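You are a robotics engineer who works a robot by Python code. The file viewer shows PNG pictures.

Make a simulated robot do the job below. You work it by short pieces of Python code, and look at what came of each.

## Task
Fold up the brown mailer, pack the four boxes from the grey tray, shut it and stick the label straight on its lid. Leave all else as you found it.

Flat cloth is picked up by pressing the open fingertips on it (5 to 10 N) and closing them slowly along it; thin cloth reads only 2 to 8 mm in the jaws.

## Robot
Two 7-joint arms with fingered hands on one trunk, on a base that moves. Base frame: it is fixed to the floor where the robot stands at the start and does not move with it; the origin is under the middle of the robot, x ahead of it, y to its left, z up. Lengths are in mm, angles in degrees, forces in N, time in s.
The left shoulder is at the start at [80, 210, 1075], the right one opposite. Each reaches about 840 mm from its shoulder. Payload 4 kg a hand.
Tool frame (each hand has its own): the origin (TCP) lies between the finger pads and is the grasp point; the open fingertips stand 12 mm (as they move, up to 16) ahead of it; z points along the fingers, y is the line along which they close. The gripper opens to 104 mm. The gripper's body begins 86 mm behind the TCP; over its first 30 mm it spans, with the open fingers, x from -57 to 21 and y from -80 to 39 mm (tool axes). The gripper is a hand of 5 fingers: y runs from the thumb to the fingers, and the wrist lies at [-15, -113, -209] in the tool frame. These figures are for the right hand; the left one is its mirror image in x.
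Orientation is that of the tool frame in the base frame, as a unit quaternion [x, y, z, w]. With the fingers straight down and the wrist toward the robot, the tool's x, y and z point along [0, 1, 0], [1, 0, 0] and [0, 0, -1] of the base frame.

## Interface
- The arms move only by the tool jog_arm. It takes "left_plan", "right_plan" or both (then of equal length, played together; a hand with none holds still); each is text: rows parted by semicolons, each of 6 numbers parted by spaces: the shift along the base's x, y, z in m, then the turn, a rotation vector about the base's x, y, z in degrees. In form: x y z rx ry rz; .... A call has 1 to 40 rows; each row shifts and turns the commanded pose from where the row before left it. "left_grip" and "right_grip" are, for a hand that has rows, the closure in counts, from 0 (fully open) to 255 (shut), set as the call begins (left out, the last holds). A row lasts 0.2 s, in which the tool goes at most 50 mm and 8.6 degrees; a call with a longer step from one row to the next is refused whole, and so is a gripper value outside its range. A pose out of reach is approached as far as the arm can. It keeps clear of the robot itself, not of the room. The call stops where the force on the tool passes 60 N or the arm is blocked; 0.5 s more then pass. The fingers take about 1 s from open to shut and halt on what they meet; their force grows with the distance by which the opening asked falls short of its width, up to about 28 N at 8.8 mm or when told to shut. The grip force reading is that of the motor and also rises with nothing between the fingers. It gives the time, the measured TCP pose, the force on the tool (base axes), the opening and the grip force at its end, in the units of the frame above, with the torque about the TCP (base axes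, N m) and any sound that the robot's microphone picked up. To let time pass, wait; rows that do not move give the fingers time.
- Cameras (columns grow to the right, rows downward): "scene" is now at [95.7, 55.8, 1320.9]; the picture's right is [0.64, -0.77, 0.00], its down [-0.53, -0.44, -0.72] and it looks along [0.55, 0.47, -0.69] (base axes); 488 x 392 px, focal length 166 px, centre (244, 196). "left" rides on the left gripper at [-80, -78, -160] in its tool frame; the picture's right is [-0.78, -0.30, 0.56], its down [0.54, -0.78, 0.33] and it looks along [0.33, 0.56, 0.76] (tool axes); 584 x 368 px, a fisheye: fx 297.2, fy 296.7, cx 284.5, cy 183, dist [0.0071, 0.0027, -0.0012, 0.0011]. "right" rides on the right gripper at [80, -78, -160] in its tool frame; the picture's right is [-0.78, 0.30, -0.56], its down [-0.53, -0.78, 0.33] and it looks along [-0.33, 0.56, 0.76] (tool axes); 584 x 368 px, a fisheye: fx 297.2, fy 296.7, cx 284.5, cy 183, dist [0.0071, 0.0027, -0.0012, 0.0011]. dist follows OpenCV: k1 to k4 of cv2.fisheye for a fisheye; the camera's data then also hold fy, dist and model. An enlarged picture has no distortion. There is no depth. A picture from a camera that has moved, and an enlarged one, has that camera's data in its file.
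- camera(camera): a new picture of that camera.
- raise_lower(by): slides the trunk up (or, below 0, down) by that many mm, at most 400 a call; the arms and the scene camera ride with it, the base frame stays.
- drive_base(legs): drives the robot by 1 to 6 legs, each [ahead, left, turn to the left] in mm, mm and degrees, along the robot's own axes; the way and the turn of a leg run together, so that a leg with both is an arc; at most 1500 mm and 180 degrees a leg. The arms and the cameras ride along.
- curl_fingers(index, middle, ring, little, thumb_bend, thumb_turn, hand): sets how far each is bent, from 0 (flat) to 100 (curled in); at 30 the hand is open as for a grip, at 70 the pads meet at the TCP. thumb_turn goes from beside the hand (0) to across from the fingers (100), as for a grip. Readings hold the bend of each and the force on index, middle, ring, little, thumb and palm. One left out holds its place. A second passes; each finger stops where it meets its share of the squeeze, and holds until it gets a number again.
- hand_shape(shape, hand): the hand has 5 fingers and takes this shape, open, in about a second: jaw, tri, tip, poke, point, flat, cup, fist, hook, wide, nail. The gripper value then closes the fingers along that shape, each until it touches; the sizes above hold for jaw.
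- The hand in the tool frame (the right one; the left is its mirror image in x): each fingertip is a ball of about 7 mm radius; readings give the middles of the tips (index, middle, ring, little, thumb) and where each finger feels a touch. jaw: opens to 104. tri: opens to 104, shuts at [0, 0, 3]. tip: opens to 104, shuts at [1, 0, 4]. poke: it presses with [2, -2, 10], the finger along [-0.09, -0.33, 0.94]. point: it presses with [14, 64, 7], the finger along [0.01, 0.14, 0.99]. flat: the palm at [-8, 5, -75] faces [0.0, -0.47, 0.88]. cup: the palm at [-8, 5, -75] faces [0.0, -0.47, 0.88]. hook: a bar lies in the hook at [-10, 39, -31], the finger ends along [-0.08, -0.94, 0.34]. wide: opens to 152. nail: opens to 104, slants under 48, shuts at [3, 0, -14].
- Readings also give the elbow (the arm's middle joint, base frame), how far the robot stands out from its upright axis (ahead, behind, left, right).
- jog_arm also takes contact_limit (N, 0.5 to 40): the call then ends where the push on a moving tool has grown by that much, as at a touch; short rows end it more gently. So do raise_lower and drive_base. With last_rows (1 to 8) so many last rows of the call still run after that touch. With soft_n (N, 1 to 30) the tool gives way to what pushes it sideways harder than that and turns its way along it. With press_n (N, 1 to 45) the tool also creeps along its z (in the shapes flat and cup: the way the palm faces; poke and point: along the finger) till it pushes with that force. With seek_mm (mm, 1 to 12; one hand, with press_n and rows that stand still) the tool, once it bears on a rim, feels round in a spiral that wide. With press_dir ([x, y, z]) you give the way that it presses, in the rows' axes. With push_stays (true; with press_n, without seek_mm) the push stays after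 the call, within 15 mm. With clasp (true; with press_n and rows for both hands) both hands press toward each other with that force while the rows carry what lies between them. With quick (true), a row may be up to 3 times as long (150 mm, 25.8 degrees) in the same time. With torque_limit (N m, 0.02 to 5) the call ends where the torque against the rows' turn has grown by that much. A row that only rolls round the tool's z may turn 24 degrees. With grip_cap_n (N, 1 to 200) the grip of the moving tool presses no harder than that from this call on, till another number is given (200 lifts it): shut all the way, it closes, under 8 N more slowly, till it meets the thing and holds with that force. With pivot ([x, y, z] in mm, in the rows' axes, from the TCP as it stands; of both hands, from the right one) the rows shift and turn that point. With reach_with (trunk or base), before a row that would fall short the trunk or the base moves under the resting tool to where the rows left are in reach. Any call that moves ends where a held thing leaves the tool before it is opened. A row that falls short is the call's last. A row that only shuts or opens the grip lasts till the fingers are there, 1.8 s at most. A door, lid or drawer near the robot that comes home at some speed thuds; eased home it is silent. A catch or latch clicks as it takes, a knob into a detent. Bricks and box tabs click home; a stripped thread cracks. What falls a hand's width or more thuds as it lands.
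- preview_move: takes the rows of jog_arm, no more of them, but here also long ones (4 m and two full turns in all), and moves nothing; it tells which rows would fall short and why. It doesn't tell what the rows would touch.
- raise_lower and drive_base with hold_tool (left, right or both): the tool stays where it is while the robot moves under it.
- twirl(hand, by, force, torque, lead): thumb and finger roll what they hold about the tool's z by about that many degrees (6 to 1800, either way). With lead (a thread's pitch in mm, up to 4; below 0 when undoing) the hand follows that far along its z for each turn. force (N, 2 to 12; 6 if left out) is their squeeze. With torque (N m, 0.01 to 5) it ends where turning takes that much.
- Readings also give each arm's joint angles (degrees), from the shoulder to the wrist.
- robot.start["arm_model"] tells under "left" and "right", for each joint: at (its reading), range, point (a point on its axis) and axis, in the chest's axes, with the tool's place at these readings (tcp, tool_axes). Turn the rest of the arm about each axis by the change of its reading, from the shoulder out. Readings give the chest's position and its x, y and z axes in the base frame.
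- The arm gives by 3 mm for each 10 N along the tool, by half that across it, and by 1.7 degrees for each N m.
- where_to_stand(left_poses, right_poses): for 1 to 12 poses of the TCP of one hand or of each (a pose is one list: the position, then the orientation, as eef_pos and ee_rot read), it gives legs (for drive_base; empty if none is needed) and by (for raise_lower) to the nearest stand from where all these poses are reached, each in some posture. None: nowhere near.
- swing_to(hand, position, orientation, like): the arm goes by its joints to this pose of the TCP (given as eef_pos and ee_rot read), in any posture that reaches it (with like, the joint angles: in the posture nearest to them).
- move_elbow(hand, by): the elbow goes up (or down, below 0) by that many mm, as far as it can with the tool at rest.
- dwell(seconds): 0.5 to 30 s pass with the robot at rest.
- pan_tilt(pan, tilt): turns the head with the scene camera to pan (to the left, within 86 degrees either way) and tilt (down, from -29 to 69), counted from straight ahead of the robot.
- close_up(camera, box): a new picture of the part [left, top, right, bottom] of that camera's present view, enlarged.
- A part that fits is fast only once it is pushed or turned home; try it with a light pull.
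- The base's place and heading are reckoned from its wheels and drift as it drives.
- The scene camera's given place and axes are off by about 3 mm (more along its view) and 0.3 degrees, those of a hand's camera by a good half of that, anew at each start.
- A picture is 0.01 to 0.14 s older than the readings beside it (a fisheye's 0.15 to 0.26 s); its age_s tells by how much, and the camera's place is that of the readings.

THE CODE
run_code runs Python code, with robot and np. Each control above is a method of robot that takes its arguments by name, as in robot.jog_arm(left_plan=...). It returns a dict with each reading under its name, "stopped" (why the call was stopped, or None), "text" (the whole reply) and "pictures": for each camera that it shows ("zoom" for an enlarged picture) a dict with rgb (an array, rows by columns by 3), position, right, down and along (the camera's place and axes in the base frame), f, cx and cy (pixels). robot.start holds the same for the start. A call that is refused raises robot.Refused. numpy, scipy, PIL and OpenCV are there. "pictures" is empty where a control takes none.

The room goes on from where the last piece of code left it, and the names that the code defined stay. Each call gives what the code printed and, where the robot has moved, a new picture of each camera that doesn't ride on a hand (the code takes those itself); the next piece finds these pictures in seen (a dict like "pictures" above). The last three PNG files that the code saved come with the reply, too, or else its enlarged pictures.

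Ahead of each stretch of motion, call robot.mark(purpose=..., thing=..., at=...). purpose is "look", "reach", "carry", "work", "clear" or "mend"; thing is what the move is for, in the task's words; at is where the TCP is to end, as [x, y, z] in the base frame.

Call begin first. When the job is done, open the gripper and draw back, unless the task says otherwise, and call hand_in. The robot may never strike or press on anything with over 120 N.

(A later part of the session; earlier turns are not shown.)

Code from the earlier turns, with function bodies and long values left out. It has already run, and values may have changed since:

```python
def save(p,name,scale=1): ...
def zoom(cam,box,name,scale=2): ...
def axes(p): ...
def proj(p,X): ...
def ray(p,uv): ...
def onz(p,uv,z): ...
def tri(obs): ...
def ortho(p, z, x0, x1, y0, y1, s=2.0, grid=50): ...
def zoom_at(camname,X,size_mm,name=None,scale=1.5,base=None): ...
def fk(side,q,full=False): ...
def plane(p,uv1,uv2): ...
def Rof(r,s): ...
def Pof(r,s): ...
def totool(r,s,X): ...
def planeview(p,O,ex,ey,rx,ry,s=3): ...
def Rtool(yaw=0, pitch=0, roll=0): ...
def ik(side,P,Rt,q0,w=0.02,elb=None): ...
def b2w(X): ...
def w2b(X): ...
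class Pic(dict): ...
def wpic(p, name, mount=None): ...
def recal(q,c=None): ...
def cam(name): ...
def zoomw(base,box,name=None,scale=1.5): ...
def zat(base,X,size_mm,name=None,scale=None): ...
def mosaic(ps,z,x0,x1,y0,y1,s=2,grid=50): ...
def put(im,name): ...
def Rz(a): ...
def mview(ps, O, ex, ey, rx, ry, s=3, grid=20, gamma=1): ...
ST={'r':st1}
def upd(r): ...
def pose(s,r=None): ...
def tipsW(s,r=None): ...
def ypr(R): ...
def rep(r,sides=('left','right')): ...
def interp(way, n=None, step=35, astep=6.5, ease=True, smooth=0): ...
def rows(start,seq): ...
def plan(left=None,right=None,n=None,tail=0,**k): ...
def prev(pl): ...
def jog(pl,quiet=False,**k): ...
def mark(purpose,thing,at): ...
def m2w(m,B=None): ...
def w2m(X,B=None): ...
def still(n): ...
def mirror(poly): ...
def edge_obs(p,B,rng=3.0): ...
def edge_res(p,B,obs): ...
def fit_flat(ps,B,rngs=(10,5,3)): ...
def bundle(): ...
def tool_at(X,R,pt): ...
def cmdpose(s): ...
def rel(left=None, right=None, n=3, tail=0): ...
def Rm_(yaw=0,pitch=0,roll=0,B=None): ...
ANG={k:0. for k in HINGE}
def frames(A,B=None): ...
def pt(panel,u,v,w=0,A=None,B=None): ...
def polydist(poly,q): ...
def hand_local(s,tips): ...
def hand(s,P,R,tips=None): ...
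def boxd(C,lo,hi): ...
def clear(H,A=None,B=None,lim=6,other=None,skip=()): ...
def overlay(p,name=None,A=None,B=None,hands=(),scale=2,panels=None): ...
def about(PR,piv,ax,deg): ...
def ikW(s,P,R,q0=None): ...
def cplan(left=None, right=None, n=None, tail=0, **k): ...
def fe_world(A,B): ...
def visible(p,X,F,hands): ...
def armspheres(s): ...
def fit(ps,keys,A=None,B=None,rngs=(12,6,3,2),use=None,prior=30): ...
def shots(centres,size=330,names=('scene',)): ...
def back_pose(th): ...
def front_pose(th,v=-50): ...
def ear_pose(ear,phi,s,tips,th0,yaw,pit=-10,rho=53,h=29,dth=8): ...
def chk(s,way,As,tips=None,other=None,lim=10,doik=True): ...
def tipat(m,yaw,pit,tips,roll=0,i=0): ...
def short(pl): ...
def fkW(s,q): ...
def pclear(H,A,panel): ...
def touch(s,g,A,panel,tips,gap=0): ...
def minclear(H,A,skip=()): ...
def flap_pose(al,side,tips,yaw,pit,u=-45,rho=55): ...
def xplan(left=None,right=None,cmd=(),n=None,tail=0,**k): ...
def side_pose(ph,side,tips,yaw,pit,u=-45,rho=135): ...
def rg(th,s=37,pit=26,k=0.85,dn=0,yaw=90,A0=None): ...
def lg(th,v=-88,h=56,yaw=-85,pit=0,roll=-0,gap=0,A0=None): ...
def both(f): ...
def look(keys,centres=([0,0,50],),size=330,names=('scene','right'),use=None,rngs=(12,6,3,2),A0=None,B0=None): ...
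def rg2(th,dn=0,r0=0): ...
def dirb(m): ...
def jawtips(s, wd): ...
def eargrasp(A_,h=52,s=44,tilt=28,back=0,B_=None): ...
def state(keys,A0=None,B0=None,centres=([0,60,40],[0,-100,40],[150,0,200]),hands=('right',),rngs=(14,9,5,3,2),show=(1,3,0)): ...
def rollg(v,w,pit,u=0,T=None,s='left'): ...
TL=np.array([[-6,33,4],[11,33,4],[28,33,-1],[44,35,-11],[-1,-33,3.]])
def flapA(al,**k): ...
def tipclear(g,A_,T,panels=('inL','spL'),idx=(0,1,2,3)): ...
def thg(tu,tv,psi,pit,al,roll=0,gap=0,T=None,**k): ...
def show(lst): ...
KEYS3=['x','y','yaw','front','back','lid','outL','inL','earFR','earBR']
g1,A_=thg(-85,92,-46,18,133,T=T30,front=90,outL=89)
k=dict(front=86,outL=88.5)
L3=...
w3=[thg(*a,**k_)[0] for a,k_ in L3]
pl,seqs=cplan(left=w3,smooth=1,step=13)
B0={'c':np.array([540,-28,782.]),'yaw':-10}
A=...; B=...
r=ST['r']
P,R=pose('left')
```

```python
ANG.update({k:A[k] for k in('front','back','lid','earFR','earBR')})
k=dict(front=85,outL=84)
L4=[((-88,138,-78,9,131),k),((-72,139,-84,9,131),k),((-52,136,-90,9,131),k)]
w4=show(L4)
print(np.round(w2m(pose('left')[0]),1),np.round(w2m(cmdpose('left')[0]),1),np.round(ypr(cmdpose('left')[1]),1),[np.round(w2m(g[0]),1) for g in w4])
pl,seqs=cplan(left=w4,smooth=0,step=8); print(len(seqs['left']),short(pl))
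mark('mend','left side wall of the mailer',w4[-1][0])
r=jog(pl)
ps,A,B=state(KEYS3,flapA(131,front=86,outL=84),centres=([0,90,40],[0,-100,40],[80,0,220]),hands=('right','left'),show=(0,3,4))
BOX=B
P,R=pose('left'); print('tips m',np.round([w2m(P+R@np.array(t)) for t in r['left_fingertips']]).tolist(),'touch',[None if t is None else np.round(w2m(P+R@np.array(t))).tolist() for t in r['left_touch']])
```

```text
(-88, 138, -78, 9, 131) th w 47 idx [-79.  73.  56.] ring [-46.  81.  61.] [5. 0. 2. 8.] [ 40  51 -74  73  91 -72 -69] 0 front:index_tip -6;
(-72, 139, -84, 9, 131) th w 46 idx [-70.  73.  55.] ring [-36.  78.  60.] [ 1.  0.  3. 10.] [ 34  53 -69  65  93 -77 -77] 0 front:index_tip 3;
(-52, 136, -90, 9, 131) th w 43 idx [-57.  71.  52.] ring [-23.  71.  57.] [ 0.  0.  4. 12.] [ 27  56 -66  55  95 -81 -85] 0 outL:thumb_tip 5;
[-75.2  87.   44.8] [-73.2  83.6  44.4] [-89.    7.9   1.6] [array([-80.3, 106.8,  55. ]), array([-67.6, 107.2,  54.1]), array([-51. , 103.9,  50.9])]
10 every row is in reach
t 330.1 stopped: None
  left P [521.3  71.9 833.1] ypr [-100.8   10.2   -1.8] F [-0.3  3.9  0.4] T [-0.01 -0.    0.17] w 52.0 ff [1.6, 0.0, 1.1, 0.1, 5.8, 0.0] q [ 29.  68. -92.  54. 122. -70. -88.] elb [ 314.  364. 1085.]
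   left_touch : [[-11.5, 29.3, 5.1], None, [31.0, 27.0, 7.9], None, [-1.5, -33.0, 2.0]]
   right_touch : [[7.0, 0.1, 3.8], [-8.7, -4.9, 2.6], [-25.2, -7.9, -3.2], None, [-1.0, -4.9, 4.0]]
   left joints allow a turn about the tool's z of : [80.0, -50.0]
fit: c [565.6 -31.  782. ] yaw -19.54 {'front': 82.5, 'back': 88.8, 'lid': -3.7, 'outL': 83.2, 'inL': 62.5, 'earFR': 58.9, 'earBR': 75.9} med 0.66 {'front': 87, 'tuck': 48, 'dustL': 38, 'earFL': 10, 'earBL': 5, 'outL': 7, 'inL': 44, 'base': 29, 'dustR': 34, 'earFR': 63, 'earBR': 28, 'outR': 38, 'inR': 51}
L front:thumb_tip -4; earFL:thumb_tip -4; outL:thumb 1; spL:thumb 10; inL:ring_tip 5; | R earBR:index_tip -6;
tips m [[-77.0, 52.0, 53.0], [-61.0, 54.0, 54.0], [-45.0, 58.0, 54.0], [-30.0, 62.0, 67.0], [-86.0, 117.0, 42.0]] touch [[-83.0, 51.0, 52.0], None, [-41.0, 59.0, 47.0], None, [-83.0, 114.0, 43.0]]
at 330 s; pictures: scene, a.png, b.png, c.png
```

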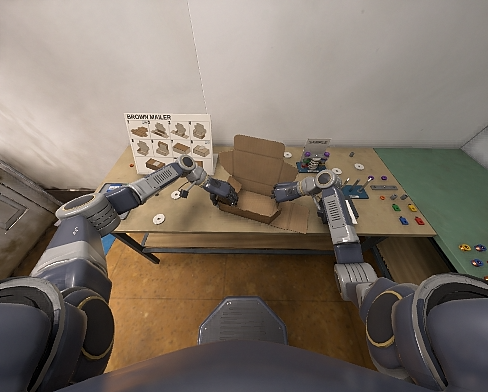

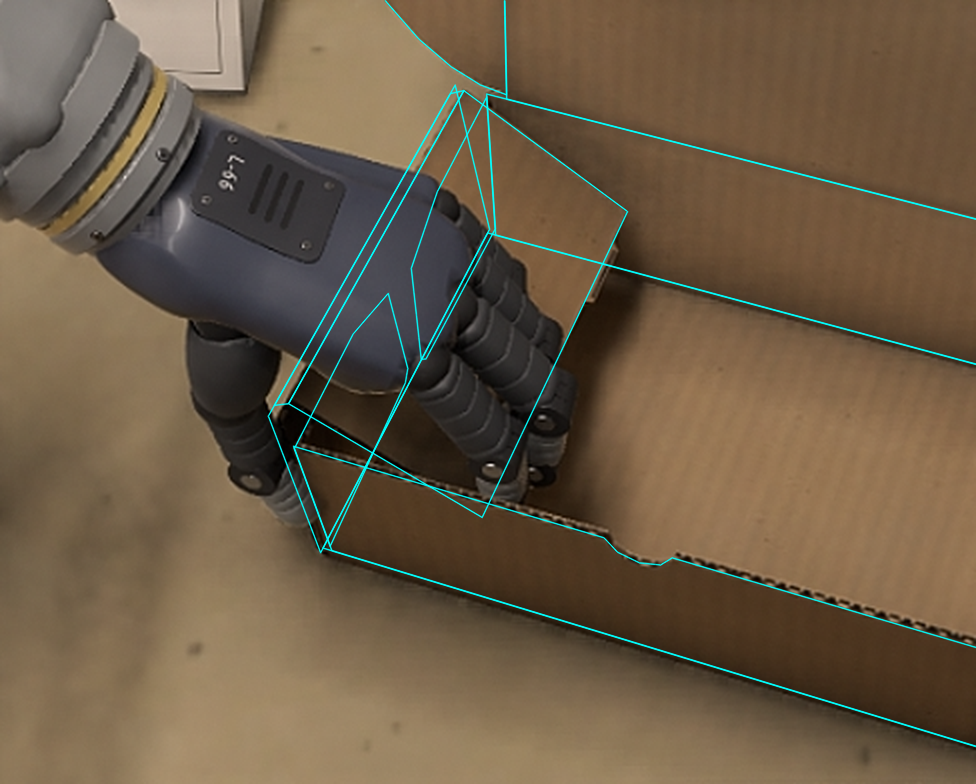

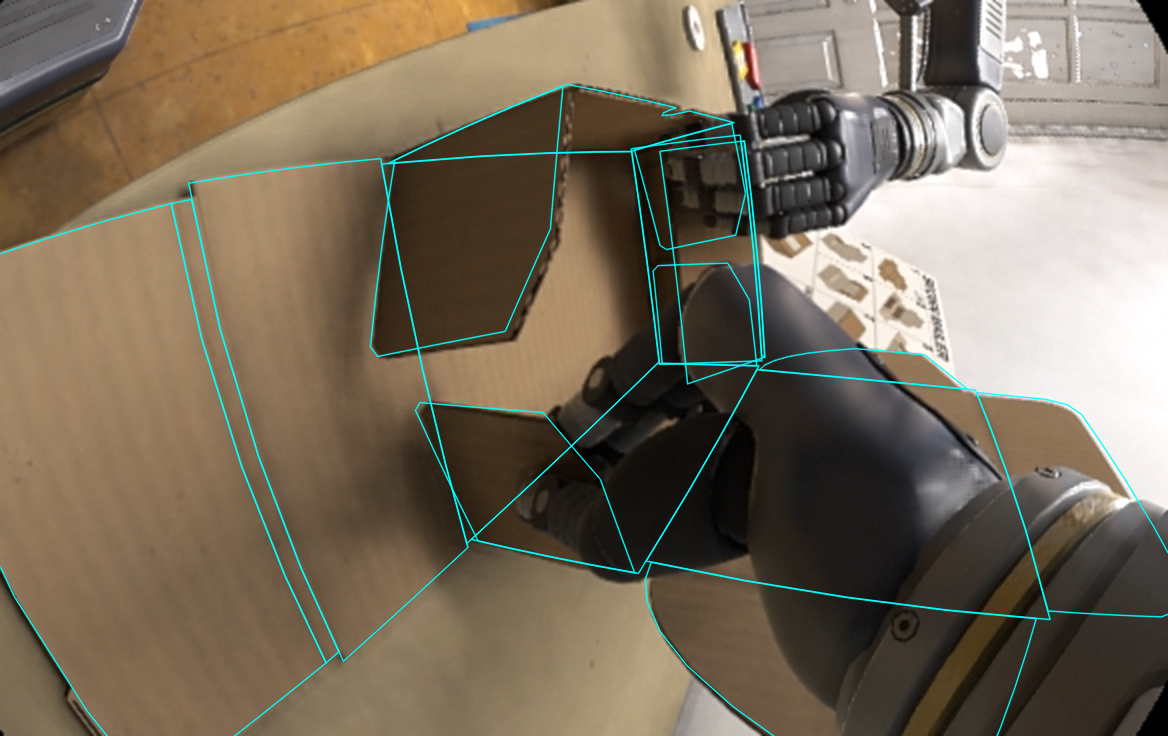

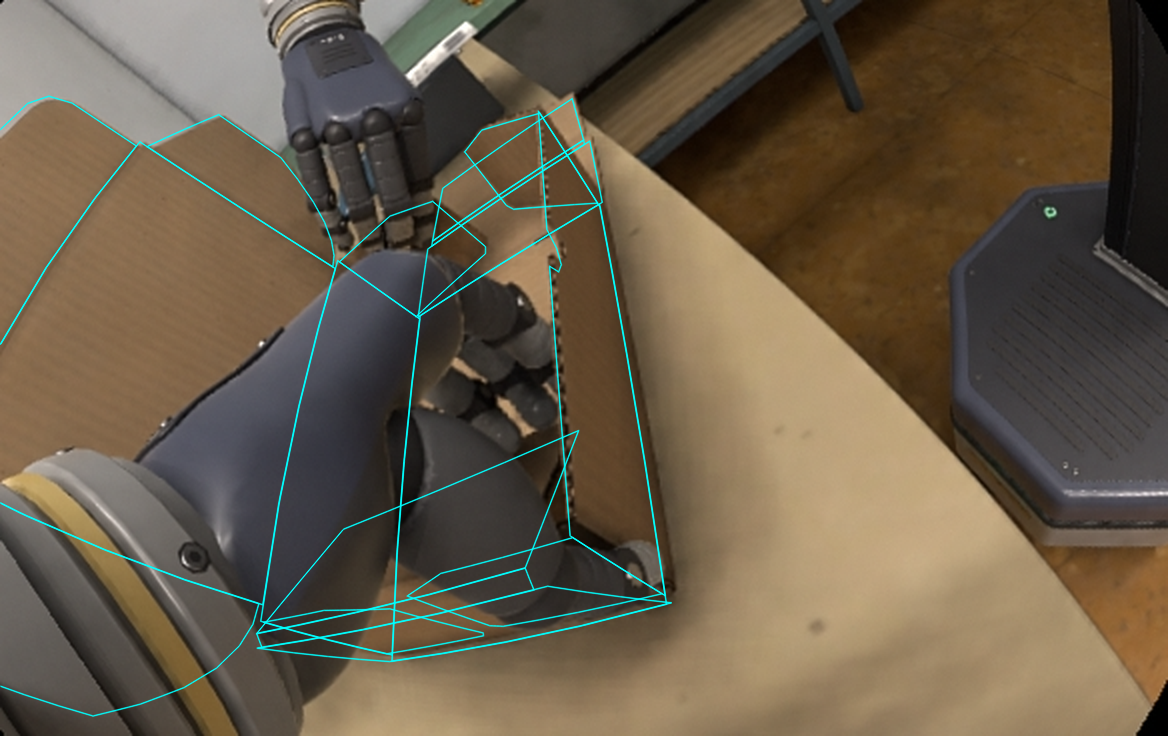

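```python
ANG.update({k:A[k] for k in('front','back','lid','earFR','earBR')})
Pc,Rc=cmdpose('left'); Rb=Rz(BOX['yaw'])
way=[(Pc+Rb@[-2,16,2],Rc),(Pc+Rb@[-3,33,9],Rc)]
pl,seqs=cplan(left=way,n=6)
mark('mend','left side wall of the mailer',way[-1][0])
r=jog(pl)
B0={'c':BOX['c']+Rb@[0,9,0],'yaw':BOX['yaw']}
ps,A,B=state(KEYS3,flapA(128,front=85,outL=84),B0=B0,centres=([0,90,40],[0,-100,40],[80,0,220]),hands=('right','left'),show=(0,3,4))
BOX=B
def tipsm(s='left'):
    r=ST['r']; P,R=pose(s); print(s,'tips m',np.round([w2m(P+R@np.array(t)) for t in r[s+'_fingertips']]).tolist(),'touch',[None if t is None else np.round(w2m(P+R@np.array(t))).tolist() for t in r.get(s+'_touch',[])])
tipsm()
```

```text
t 331.8 stopped: None
  left P [528.4 101.  841. ] ypr [-101.1   10.2   -1.6] F [ 0.3 -1.   1.2] T [-0.06 -0.01  0.  ] w 50.2 ff [0.9, 1.2, 0.4, 0.1, 0.3, 0.1] q [ 31.  70. -92.  52. 124. -74. -91.] elb [ 309.  375. 1092.]
   left_touch : [[-11.9, 31.5, 4.5], [15.8, 30.4, 11.6], [32.0, 30.2, 7.5], None, [5.3, -31.6, 3.7]]
   right_touch : [[6.1, -1.7, 3.6], [-10.9, -3.2, 3.5], [-26.9, -3.8, -0.8], None, [-0.6, -5.3, 2.8]]
   left joints allow a turn about the tool's z of : [70.0, -50.0]
fit: c [567.3 -13.2 782. ] yaw -22.55 {'front': 81.6, 'back': 84.6, 'lid': -2.2, 'outL': 82.2, 'inL': 58.6, 'earFR': 59.0, 'earBR': 56.7} med 0.45 {'front': 88, 'tuck': 49, 'dustL': 38, 'earFL': 11, 'earBL': 5, 'outL': 11, 'inL': 50, 'base': 40, 'dustR': 42, 'earFR': 66, 'earBR': 34, 'outR': 39, 'inR': 55}
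L front:index_tip -3; earFL:thumb_tip -1; outL:thumb_tip 1; spL:thumb 11; inL:middle_tip 3; | R dustR:little_tip 11; earBR:index_tip -6;
left tips m [[-80.0, 58.0, 61.0], [-62.0, 62.0, 61.0], [-48.0, 67.0, 64.0], [-34.0, 74.0, 76.0], [-87.0, 122.0, 50.0]] touch [[-85.0, 57.0, 60.0], [-58.0, 62.0, 53.0], [-42.0, 66.0, 56.0], None, [-81.0, 121.0, 50.0]]
at 332 s; pictures: scene, a.png, b.png, c.png
```

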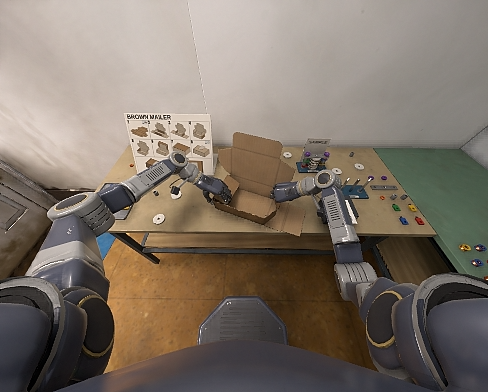

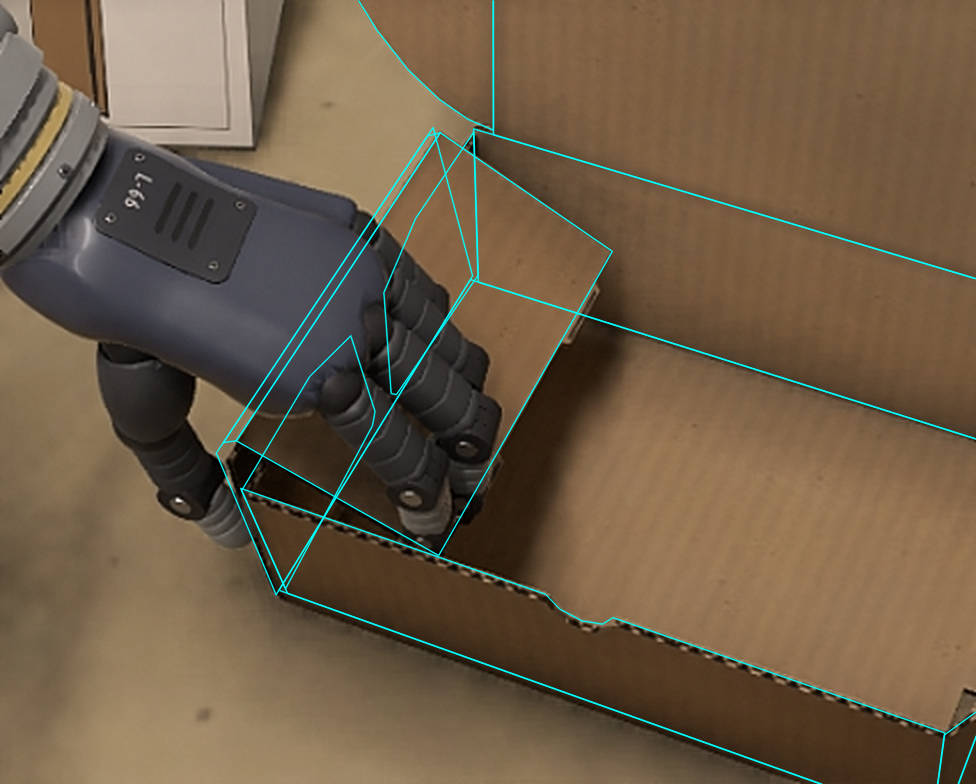

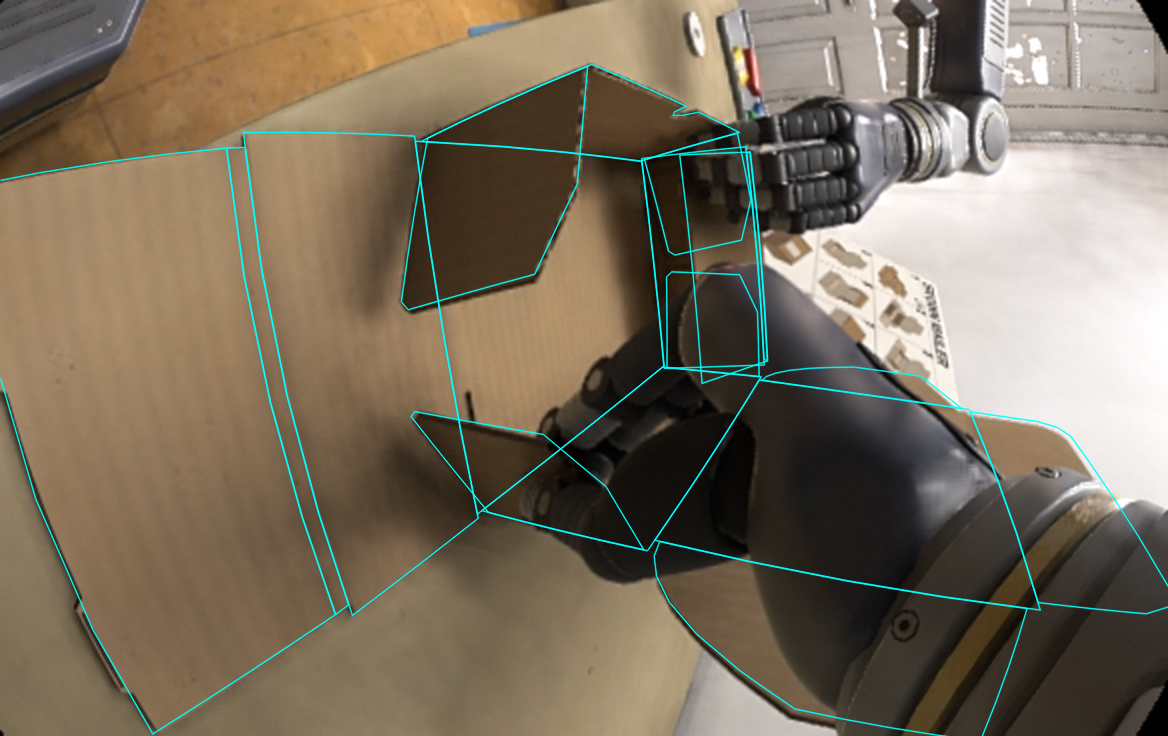

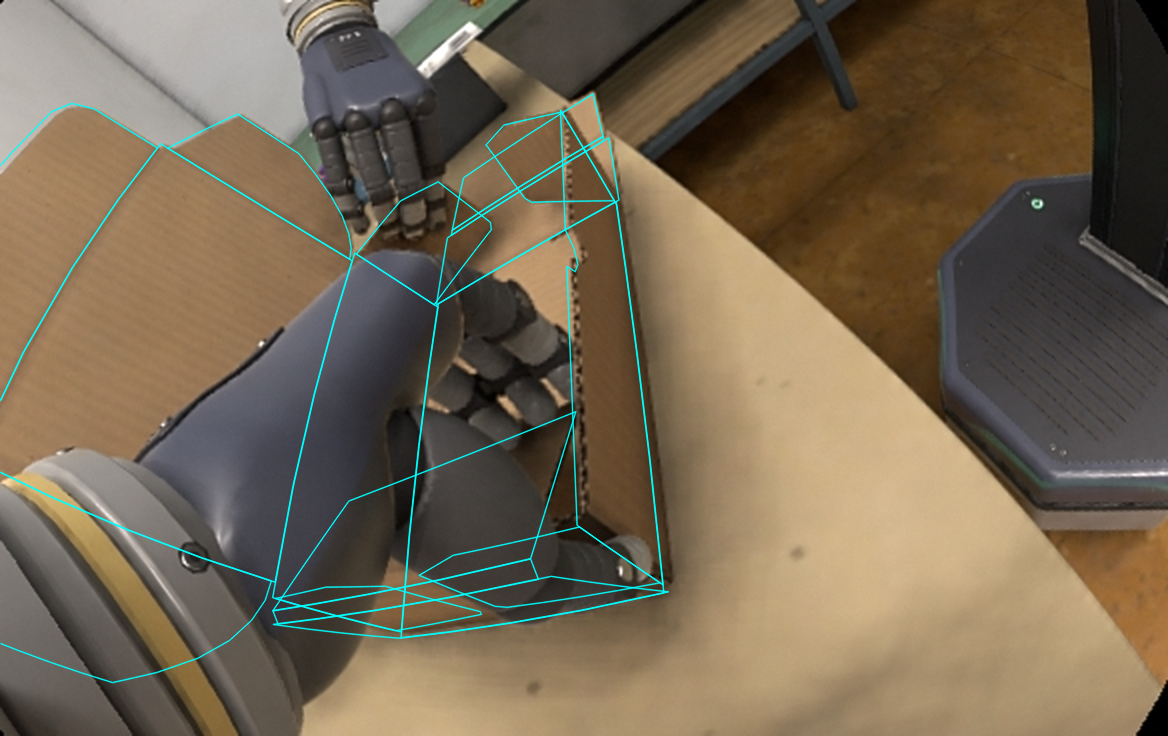

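```python
ANG.update({k:A[k] for k in('front','back','lid','earFR','earBR')})
Pc,Rc=cmdpose('left'); Rb=Rz(BOX['yaw'])
way=[(Pc+Rb@[-7,23,4],Rc)]
pl,seqs=cplan(left=way,n=5)
mark('mend','left side wall of the mailer',way[-1][0])
r=jog(pl)
B0={'c':BOX['c']+Rb@[0,3,0],'yaw':BOX['yaw']}
ps,A,B=state(KEYS3,flapA(125,front=82,outL=82),B0=B0,centres=([0,90,40],[0,-100,40],[80,0,220]),hands=('right','left'),show=(0,3,4))
BOX=B; tipsm()
```

```text
t 333.3 stopped: None
  left P [532.9 122.9 846.9] ypr [-100.9   10.4   -1.6] F [ 0.6 -4.6  2.1] T [-0.06  0.01  0.03] w 52.9 ff [3.0, 3.1, 0.1, 0.0, 0.0, 0.1] q [ 33.  70. -90.  50. 124. -76. -93.] elb [ 305.  382. 1094.]
   left_touch : [[-10.9, 32.1, 3.7], [15.4, 33.7, 11.8], None, None, None]
   right_touch : [[5.0, -2.9, 4.4], [-11.1, -2.1, 4.6], [-28.4, -1.9, -0.4], None, [-1.3, -6.3, 3.1]]
   left joints allow a turn about the tool's z of : [70.0, -60.0]
fit: c [566.5  -6.5 782. ] yaw -22.85 {'front': 81.4, 'back': 83.3, 'lid': -1.4, 'outL': 82.7, 'inL': 59.3, 'earFR': 59.8, 'earBR': 48.7} med 0.49 {'front': 90, 'tuck': 55, 'dustL': 37, 'earFL': 13, 'earBL': 7, 'outL': 12, 'inL': 62, 'base': 46, 'dustR': 38, 'earFR': 65, 'earBR': 35, 'outR': 38, 'inR': 58}
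L front:index_tip -2; outL:thumb_tip 7; inL:middle_tip 2; | R dustR:little_tip 9; earBR:index_tip -4;
left tips m [[-80.0, 72.0, 68.0], [-63.0, 74.0, 67.0], [-47.0, 79.0, 71.0], [-33.0, 84.0, 82.0], [-88.0, 138.0, 56.0]] touch [[-85.0, 72.0, 67.0], [-59.0, 75.0, 59.0], None, None, None]
at 333 s; pictures: scene, a.png, b.png, c.png
```

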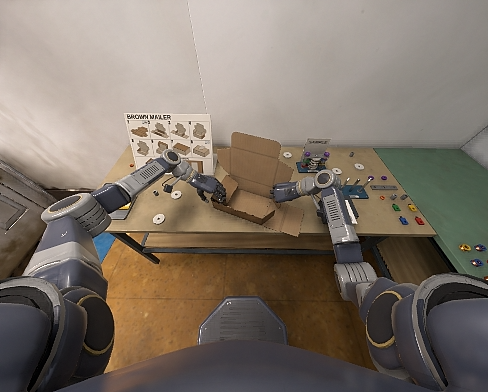

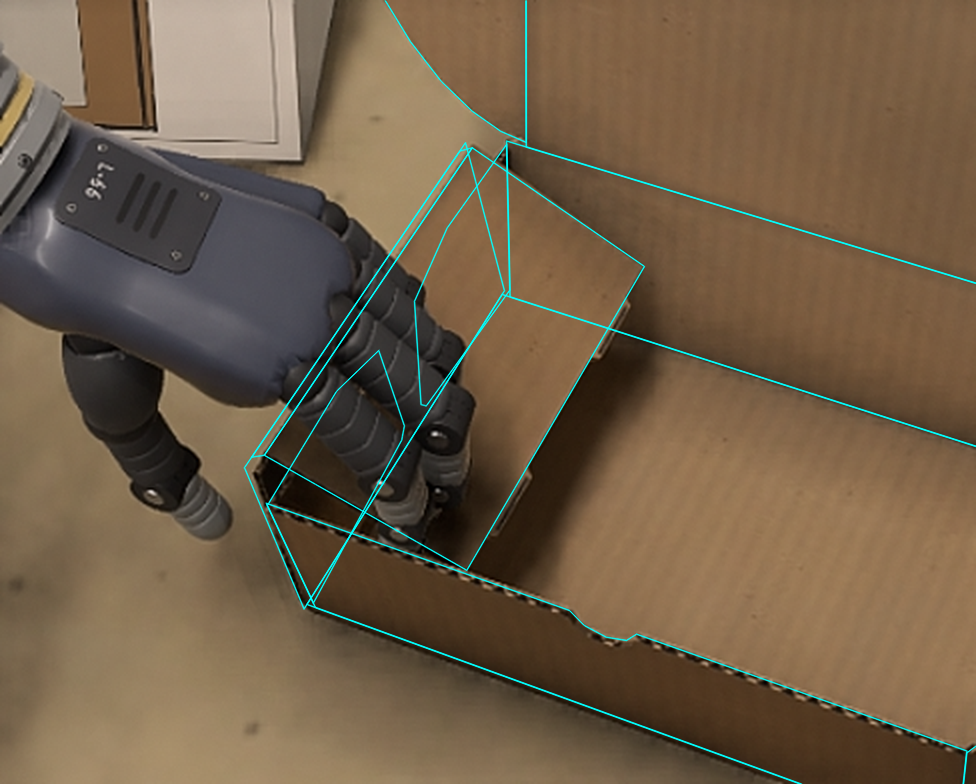

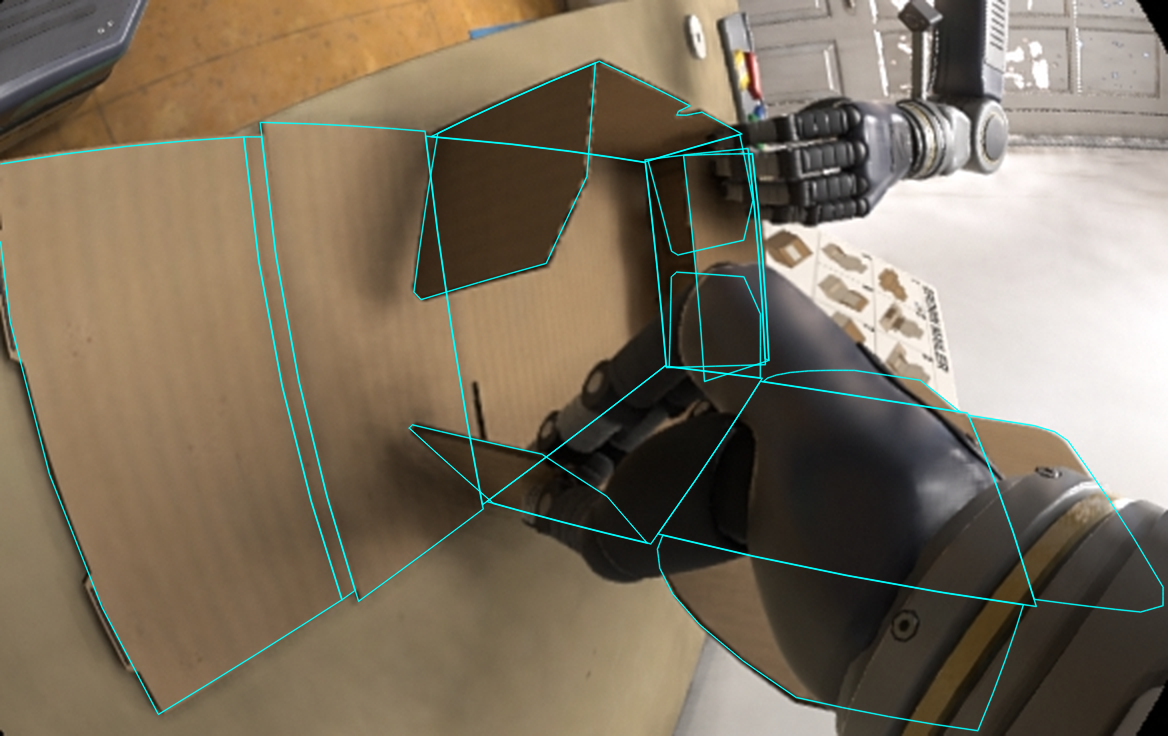

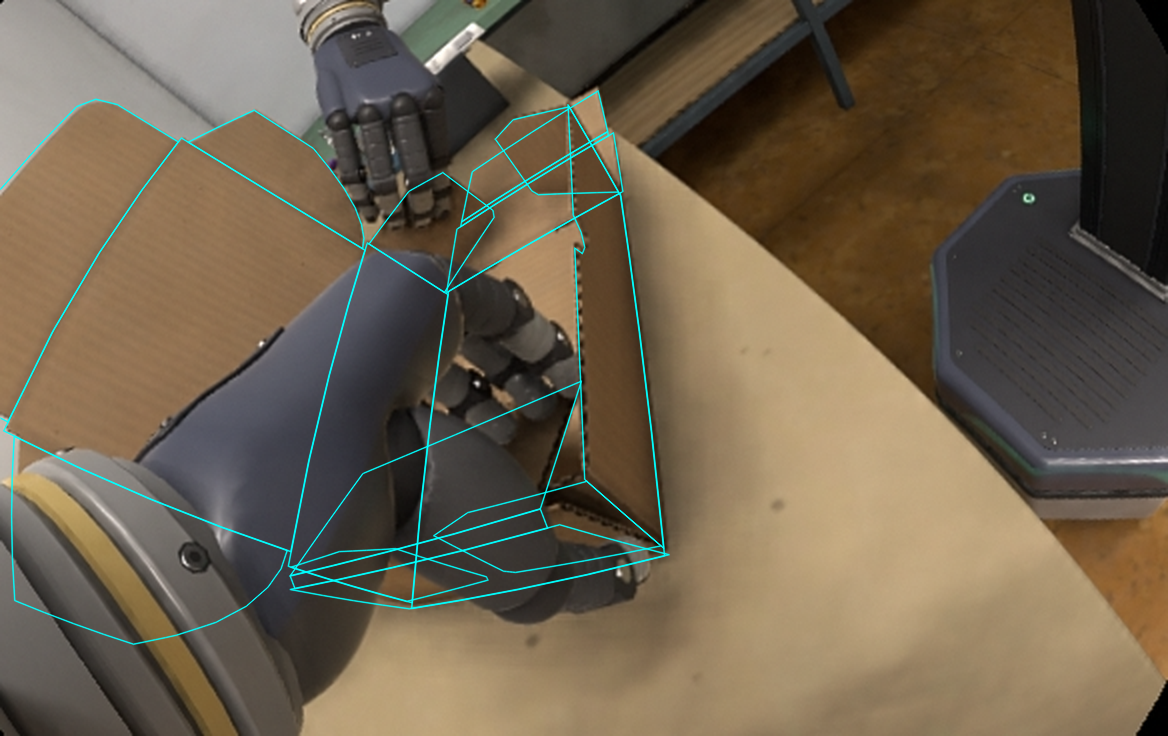

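```python
ANG.update({k:A[k] for k in('front','back','lid','earFR','earBR')})
way=[tool_at(m2w(m),Rm_(psi,10,0),TL[0]) for m,psi in (((-80,74,65),-90),((-79,74,61),-102))]
A_=flapA(125,front=82,outL=83)
for g in way: print(np.round([w2m(g[0]+g[1]@t) for t in TL]).tolist(),np.round(tipclear(g,A_,TL)),clear(hand('left',*g,TL),A_,lim=8))
pl,seqs=cplan(left=way,n=7); print(short(pl))
mark('work','left side wall of the mailer',way[-1][0])
r=jog(pl)
ps,A,B=state(KEYS3,flapA(125,front=82,outL=82),centres=([0,90,40],[0,-100,40],[80,0,220]),hands=('right','left'),show=(0,3,4))
BOX=B; tipsm()
```

```text
[[-80.0, 74.0, 65.0], [-63.0, 74.0, 65.0], [-46.0, 75.0, 70.0], [-30.0, 75.0, 80.0], [-75.0, 139.0, 55.0]] [ 6.  4.  8. 17.] front:index_tip -3; outL:thumb_tip 5; inL:middle_tip 4;
[[-79.0, 74.0, 61.0], [-62.0, 70.0, 61.0], [-46.0, 68.0, 66.0], [-30.0, 64.0, 76.0], [-61.0, 137.0, 51.0]] [ 3.  2.  7. 18.] front:index_tip -2; outL:thumb_tip 4; inL:middle_tip 2;
every row is in reach
t 335.2 stopped: None
  left P [547.2 115.1 842. ] ypr [-125.    10.7   -0.3] F [ 1.4 -0.1  2.4] T [-0.03  0.08  0.06] w 49.3 ff [1.9, 1.6, 0.1, 0.0, 0.0, 0.0] q [  10.   73.  -87.   16.  123.  -99. -121.] elb [ 356.  283. 1104.]
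   left_touch : [[-11.6, 33.5, 1.2], [7.4, 30.9, 12.3], None, None, None]
   right_touch : [[6.3, -2.5, 3.8], [-10.6, -1.9, 4.9], [-27.8, -3.0, -2.1], None, [-1.7, -5.7, 2.9]]
   left joints allow a turn about the tool's z of : [0.0, -90.0]
fit: c [567.2  -7.6 782. ] yaw -23.20 {'front': 81.0, 'back': 84.4, 'lid': -2.6, 'outL': 83.8, 'inL': 64.3, 'earFR': 59.4, 'earBR': 48.1} med 0.43 {'front': 85, 'tuck': 46, 'dustL': 39, 'earFL': 14, 'earBL': 8, 'outL': 15, 'inL': 60, 'base': 38, 'dustR': 34, 'earFR': 61, 'earBR': 22, 'outR': 39, 'inR': 37}
L front:index_tip -1; outL:thumb_tip 4; inL:middle_tip 4; | R dustR:little_tip 6; earBR:ring_tip -6;
left tips m [[-79.0, 76.0, 62.0], [-62.0, 71.0, 62.0], [-46.0, 66.0, 67.0], [-32.0, 65.0, 78.0], [-61.0, 136.0, 50.0]] touch [[-85.0, 75.0, 65.0], [-66.0, 71.0, 54.0], None, None, None]
at 335 s; pictures: scene, a.png, b.png, c.png
```

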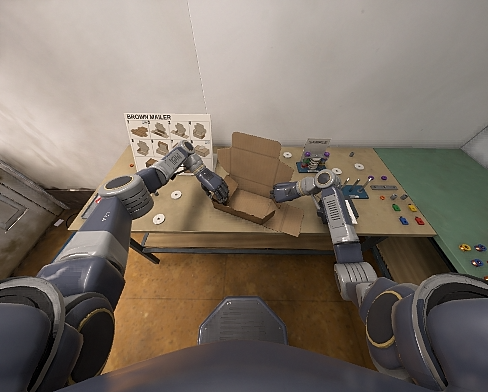

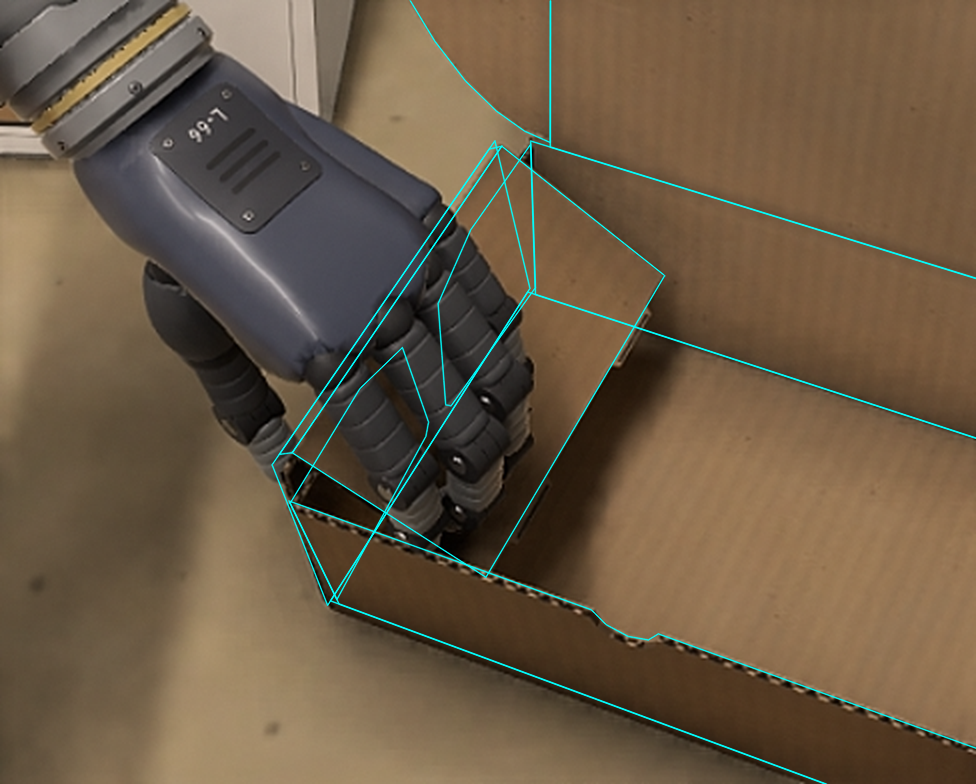

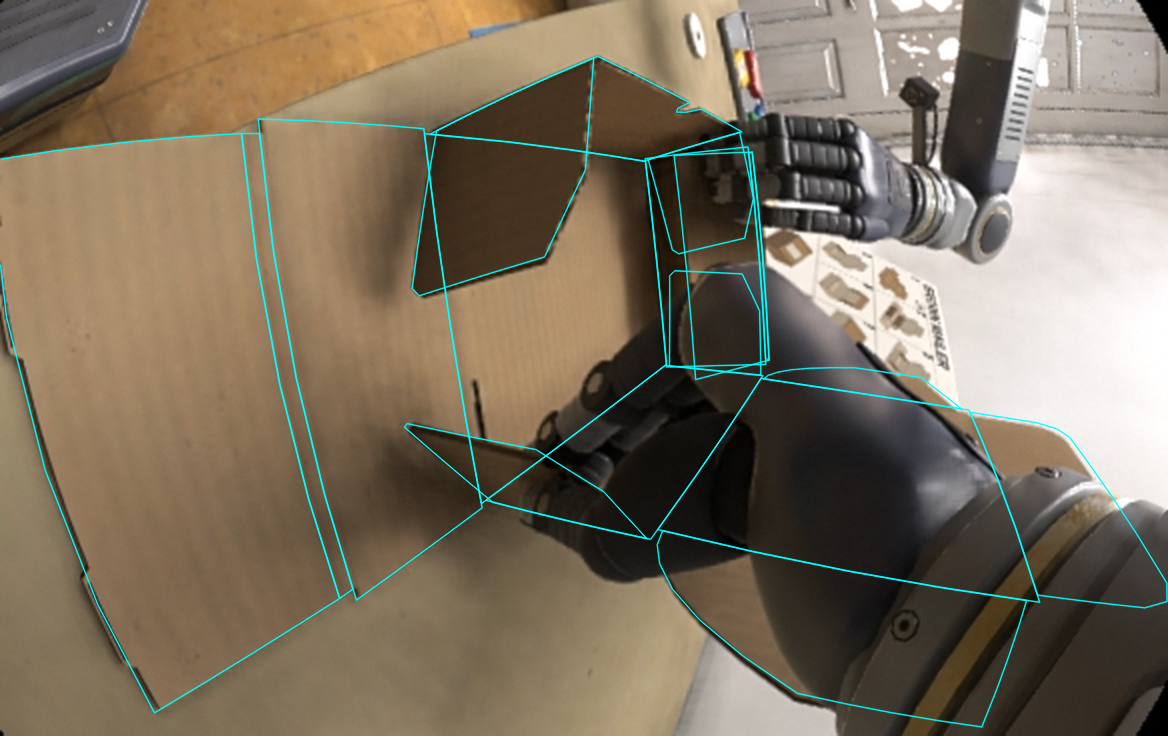

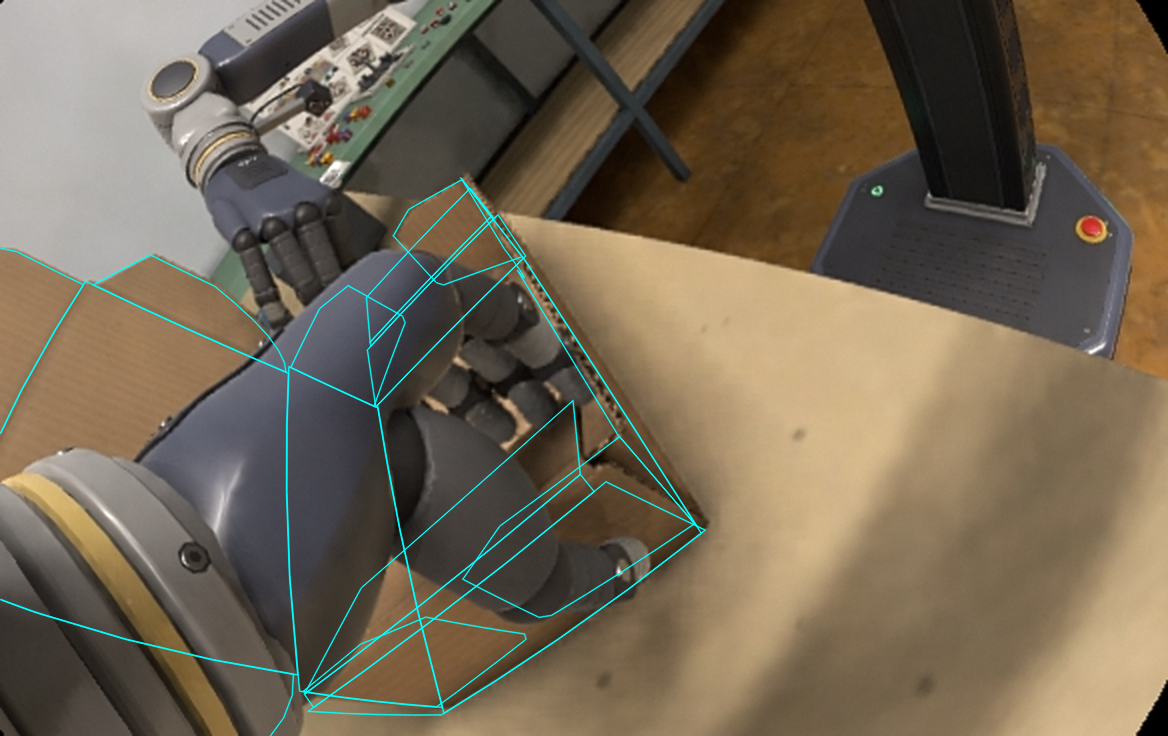

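```python
ANG.update({k:A[k] for k in('front','back','lid','earFR','earBR')})
way=[tool_at(m2w(m),Rm_(psi,p,0),TL[4]) for m,psi,p in (((-57,131,47),-93,8),((-51,126,42),-86,4))]
A_=flapA(130,front=84,outL=90)
for g in way: print(np.round([w2m(g[0]+g[1]@t) for t in TL]).tolist(),np.round(tipclear(g,A_,TL)),clear(hand('left',*g,TL),A_,lim=8))
TS=np.array([[-6,11,4.5],[11,11,4],[27,11,0],[42,13,-12],[0,-12,3.]])
for w in (36,28,20,12): print(w,clear(hand('left',m2w([-45,115,w]),Rm_(-90,0,0),TS),flapA(180,front=90),lim=14))
pl,seqs=cplan(left=way,n=7); print(short(pl))
mark('work','left side wall of the mailer',way[-1][0])
r=jog(pl)
ps,A,B=state(KEYS3,flapA(130,front=82,outL=89),centres=([0,90,40],[0,-100,40],[80,0,220]),hands=('right','left'),show=(0,3,4))
BOX=B; tipsm()
```

```text
[[-65.0, 66.0, 55.0], [-48.0, 65.0, 55.0], [-31.0, 65.0, 60.0], [-15.0, 63.0, 70.0], [-57.0, 131.0, 47.0]] [ 5.  6. 10. 18.] earFL:thumb_tip 7; outL:thumb_tip 4; inL:index_tip 5;
[[-51.0, 60.0, 46.0], [-34.0, 61.0, 46.0], [-17.0, 63.0, 51.0], [-1.0, 62.0, 61.0], [-51.0, 126.0, 42.0]] [ 2.  1.  4. 12.] earFL:thumb_tip 3; outL:thumb_tip -1; inL:middle_tip 1;
36 earFL:ring_tip 3; earBL:little_tip 9; outL:thumb_tip 1; spL:little 13; inL:ring_tip -1;
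28 earFL:ring_tip 3; earBL:little_tip 9; outL:thumb_tip 1; spL:little 10; inL:ring_tip -1;
20 base:index_tip 8; earFL:ring_tip 3; earBL:little_tip 8; outL:thumb_tip 0; spL:little 8; inL:ring_tip -1; table:index_tip 10;
12 base:index_tip 0; front:palm 14; earFL:ring_tip 3; earBL:little_tip 8; outL:thumb_tip 0; spL:palm 4; inL:ring_tip -1; table:index_tip 2;
every row is in reach
t 337.0 stopped: None
  left P [560.8  96.5 829.1] ypr [-109.5    4.1    0. ] F [-1.2 -0.6  0.8] T [-0.01 -0.03 -0.01] w 51.2 ff [0.0, 1.0, 0.0, 0.0, 0.7, 0.0] q [  18.   72.  -90.   34.  121.  -80. -101.] elb [ 346.  322. 1104.]
   left_touch : [None, [15.1, 30.4, 12.1], None, None, [0.1, -26.6, 2.9]]
   right_touch : [[5.9, -1.7, 3.5], [-10.8, -2.7, 4.2], [-26.4, -3.8, -3.9], None, [0.1, -5.6, 2.8]]
   left joints allow a turn about the tool's z of : [20.0, -60.0]
fit: c [571.5 -10.6 782. ] yaw -24.51 {'front': 82.1, 'back': 81.9, 'lid': 0.1, 'outL': 88.1, 'inL': 65.5, 'earFR': 59.6, 'earBR': 52.4} med 0.51 {'front': 97, 'tuck': 43, 'dustL': 37, 'earFL': 14, 'earBL': 3, 'outL': 23, 'inL': 46, 'base': 49, 'dustR': 35, 'earFR': 67, 'earBR': 32, 'outR': 38, 'inR': 52}
L earFL:thumb_tip 3; outL:thumb_tip -2; spL:thumb 9; inL:index_tip 1; | R dustR:little_tip 11; earBR:index_tip -4;
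left tips m [[-57.0, 60.0, 45.0], [-40.0, 61.0, 46.0], [-23.0, 62.0, 50.0], [-9.0, 63.0, 62.0], [-57.0, 127.0, 41.0]] touch [None, [-36.0, 63.0, 37.0], None, None, [-56.0, 119.0, 42.0]]
at 337 s; pictures: scene, a.png, b.png, c.png
```

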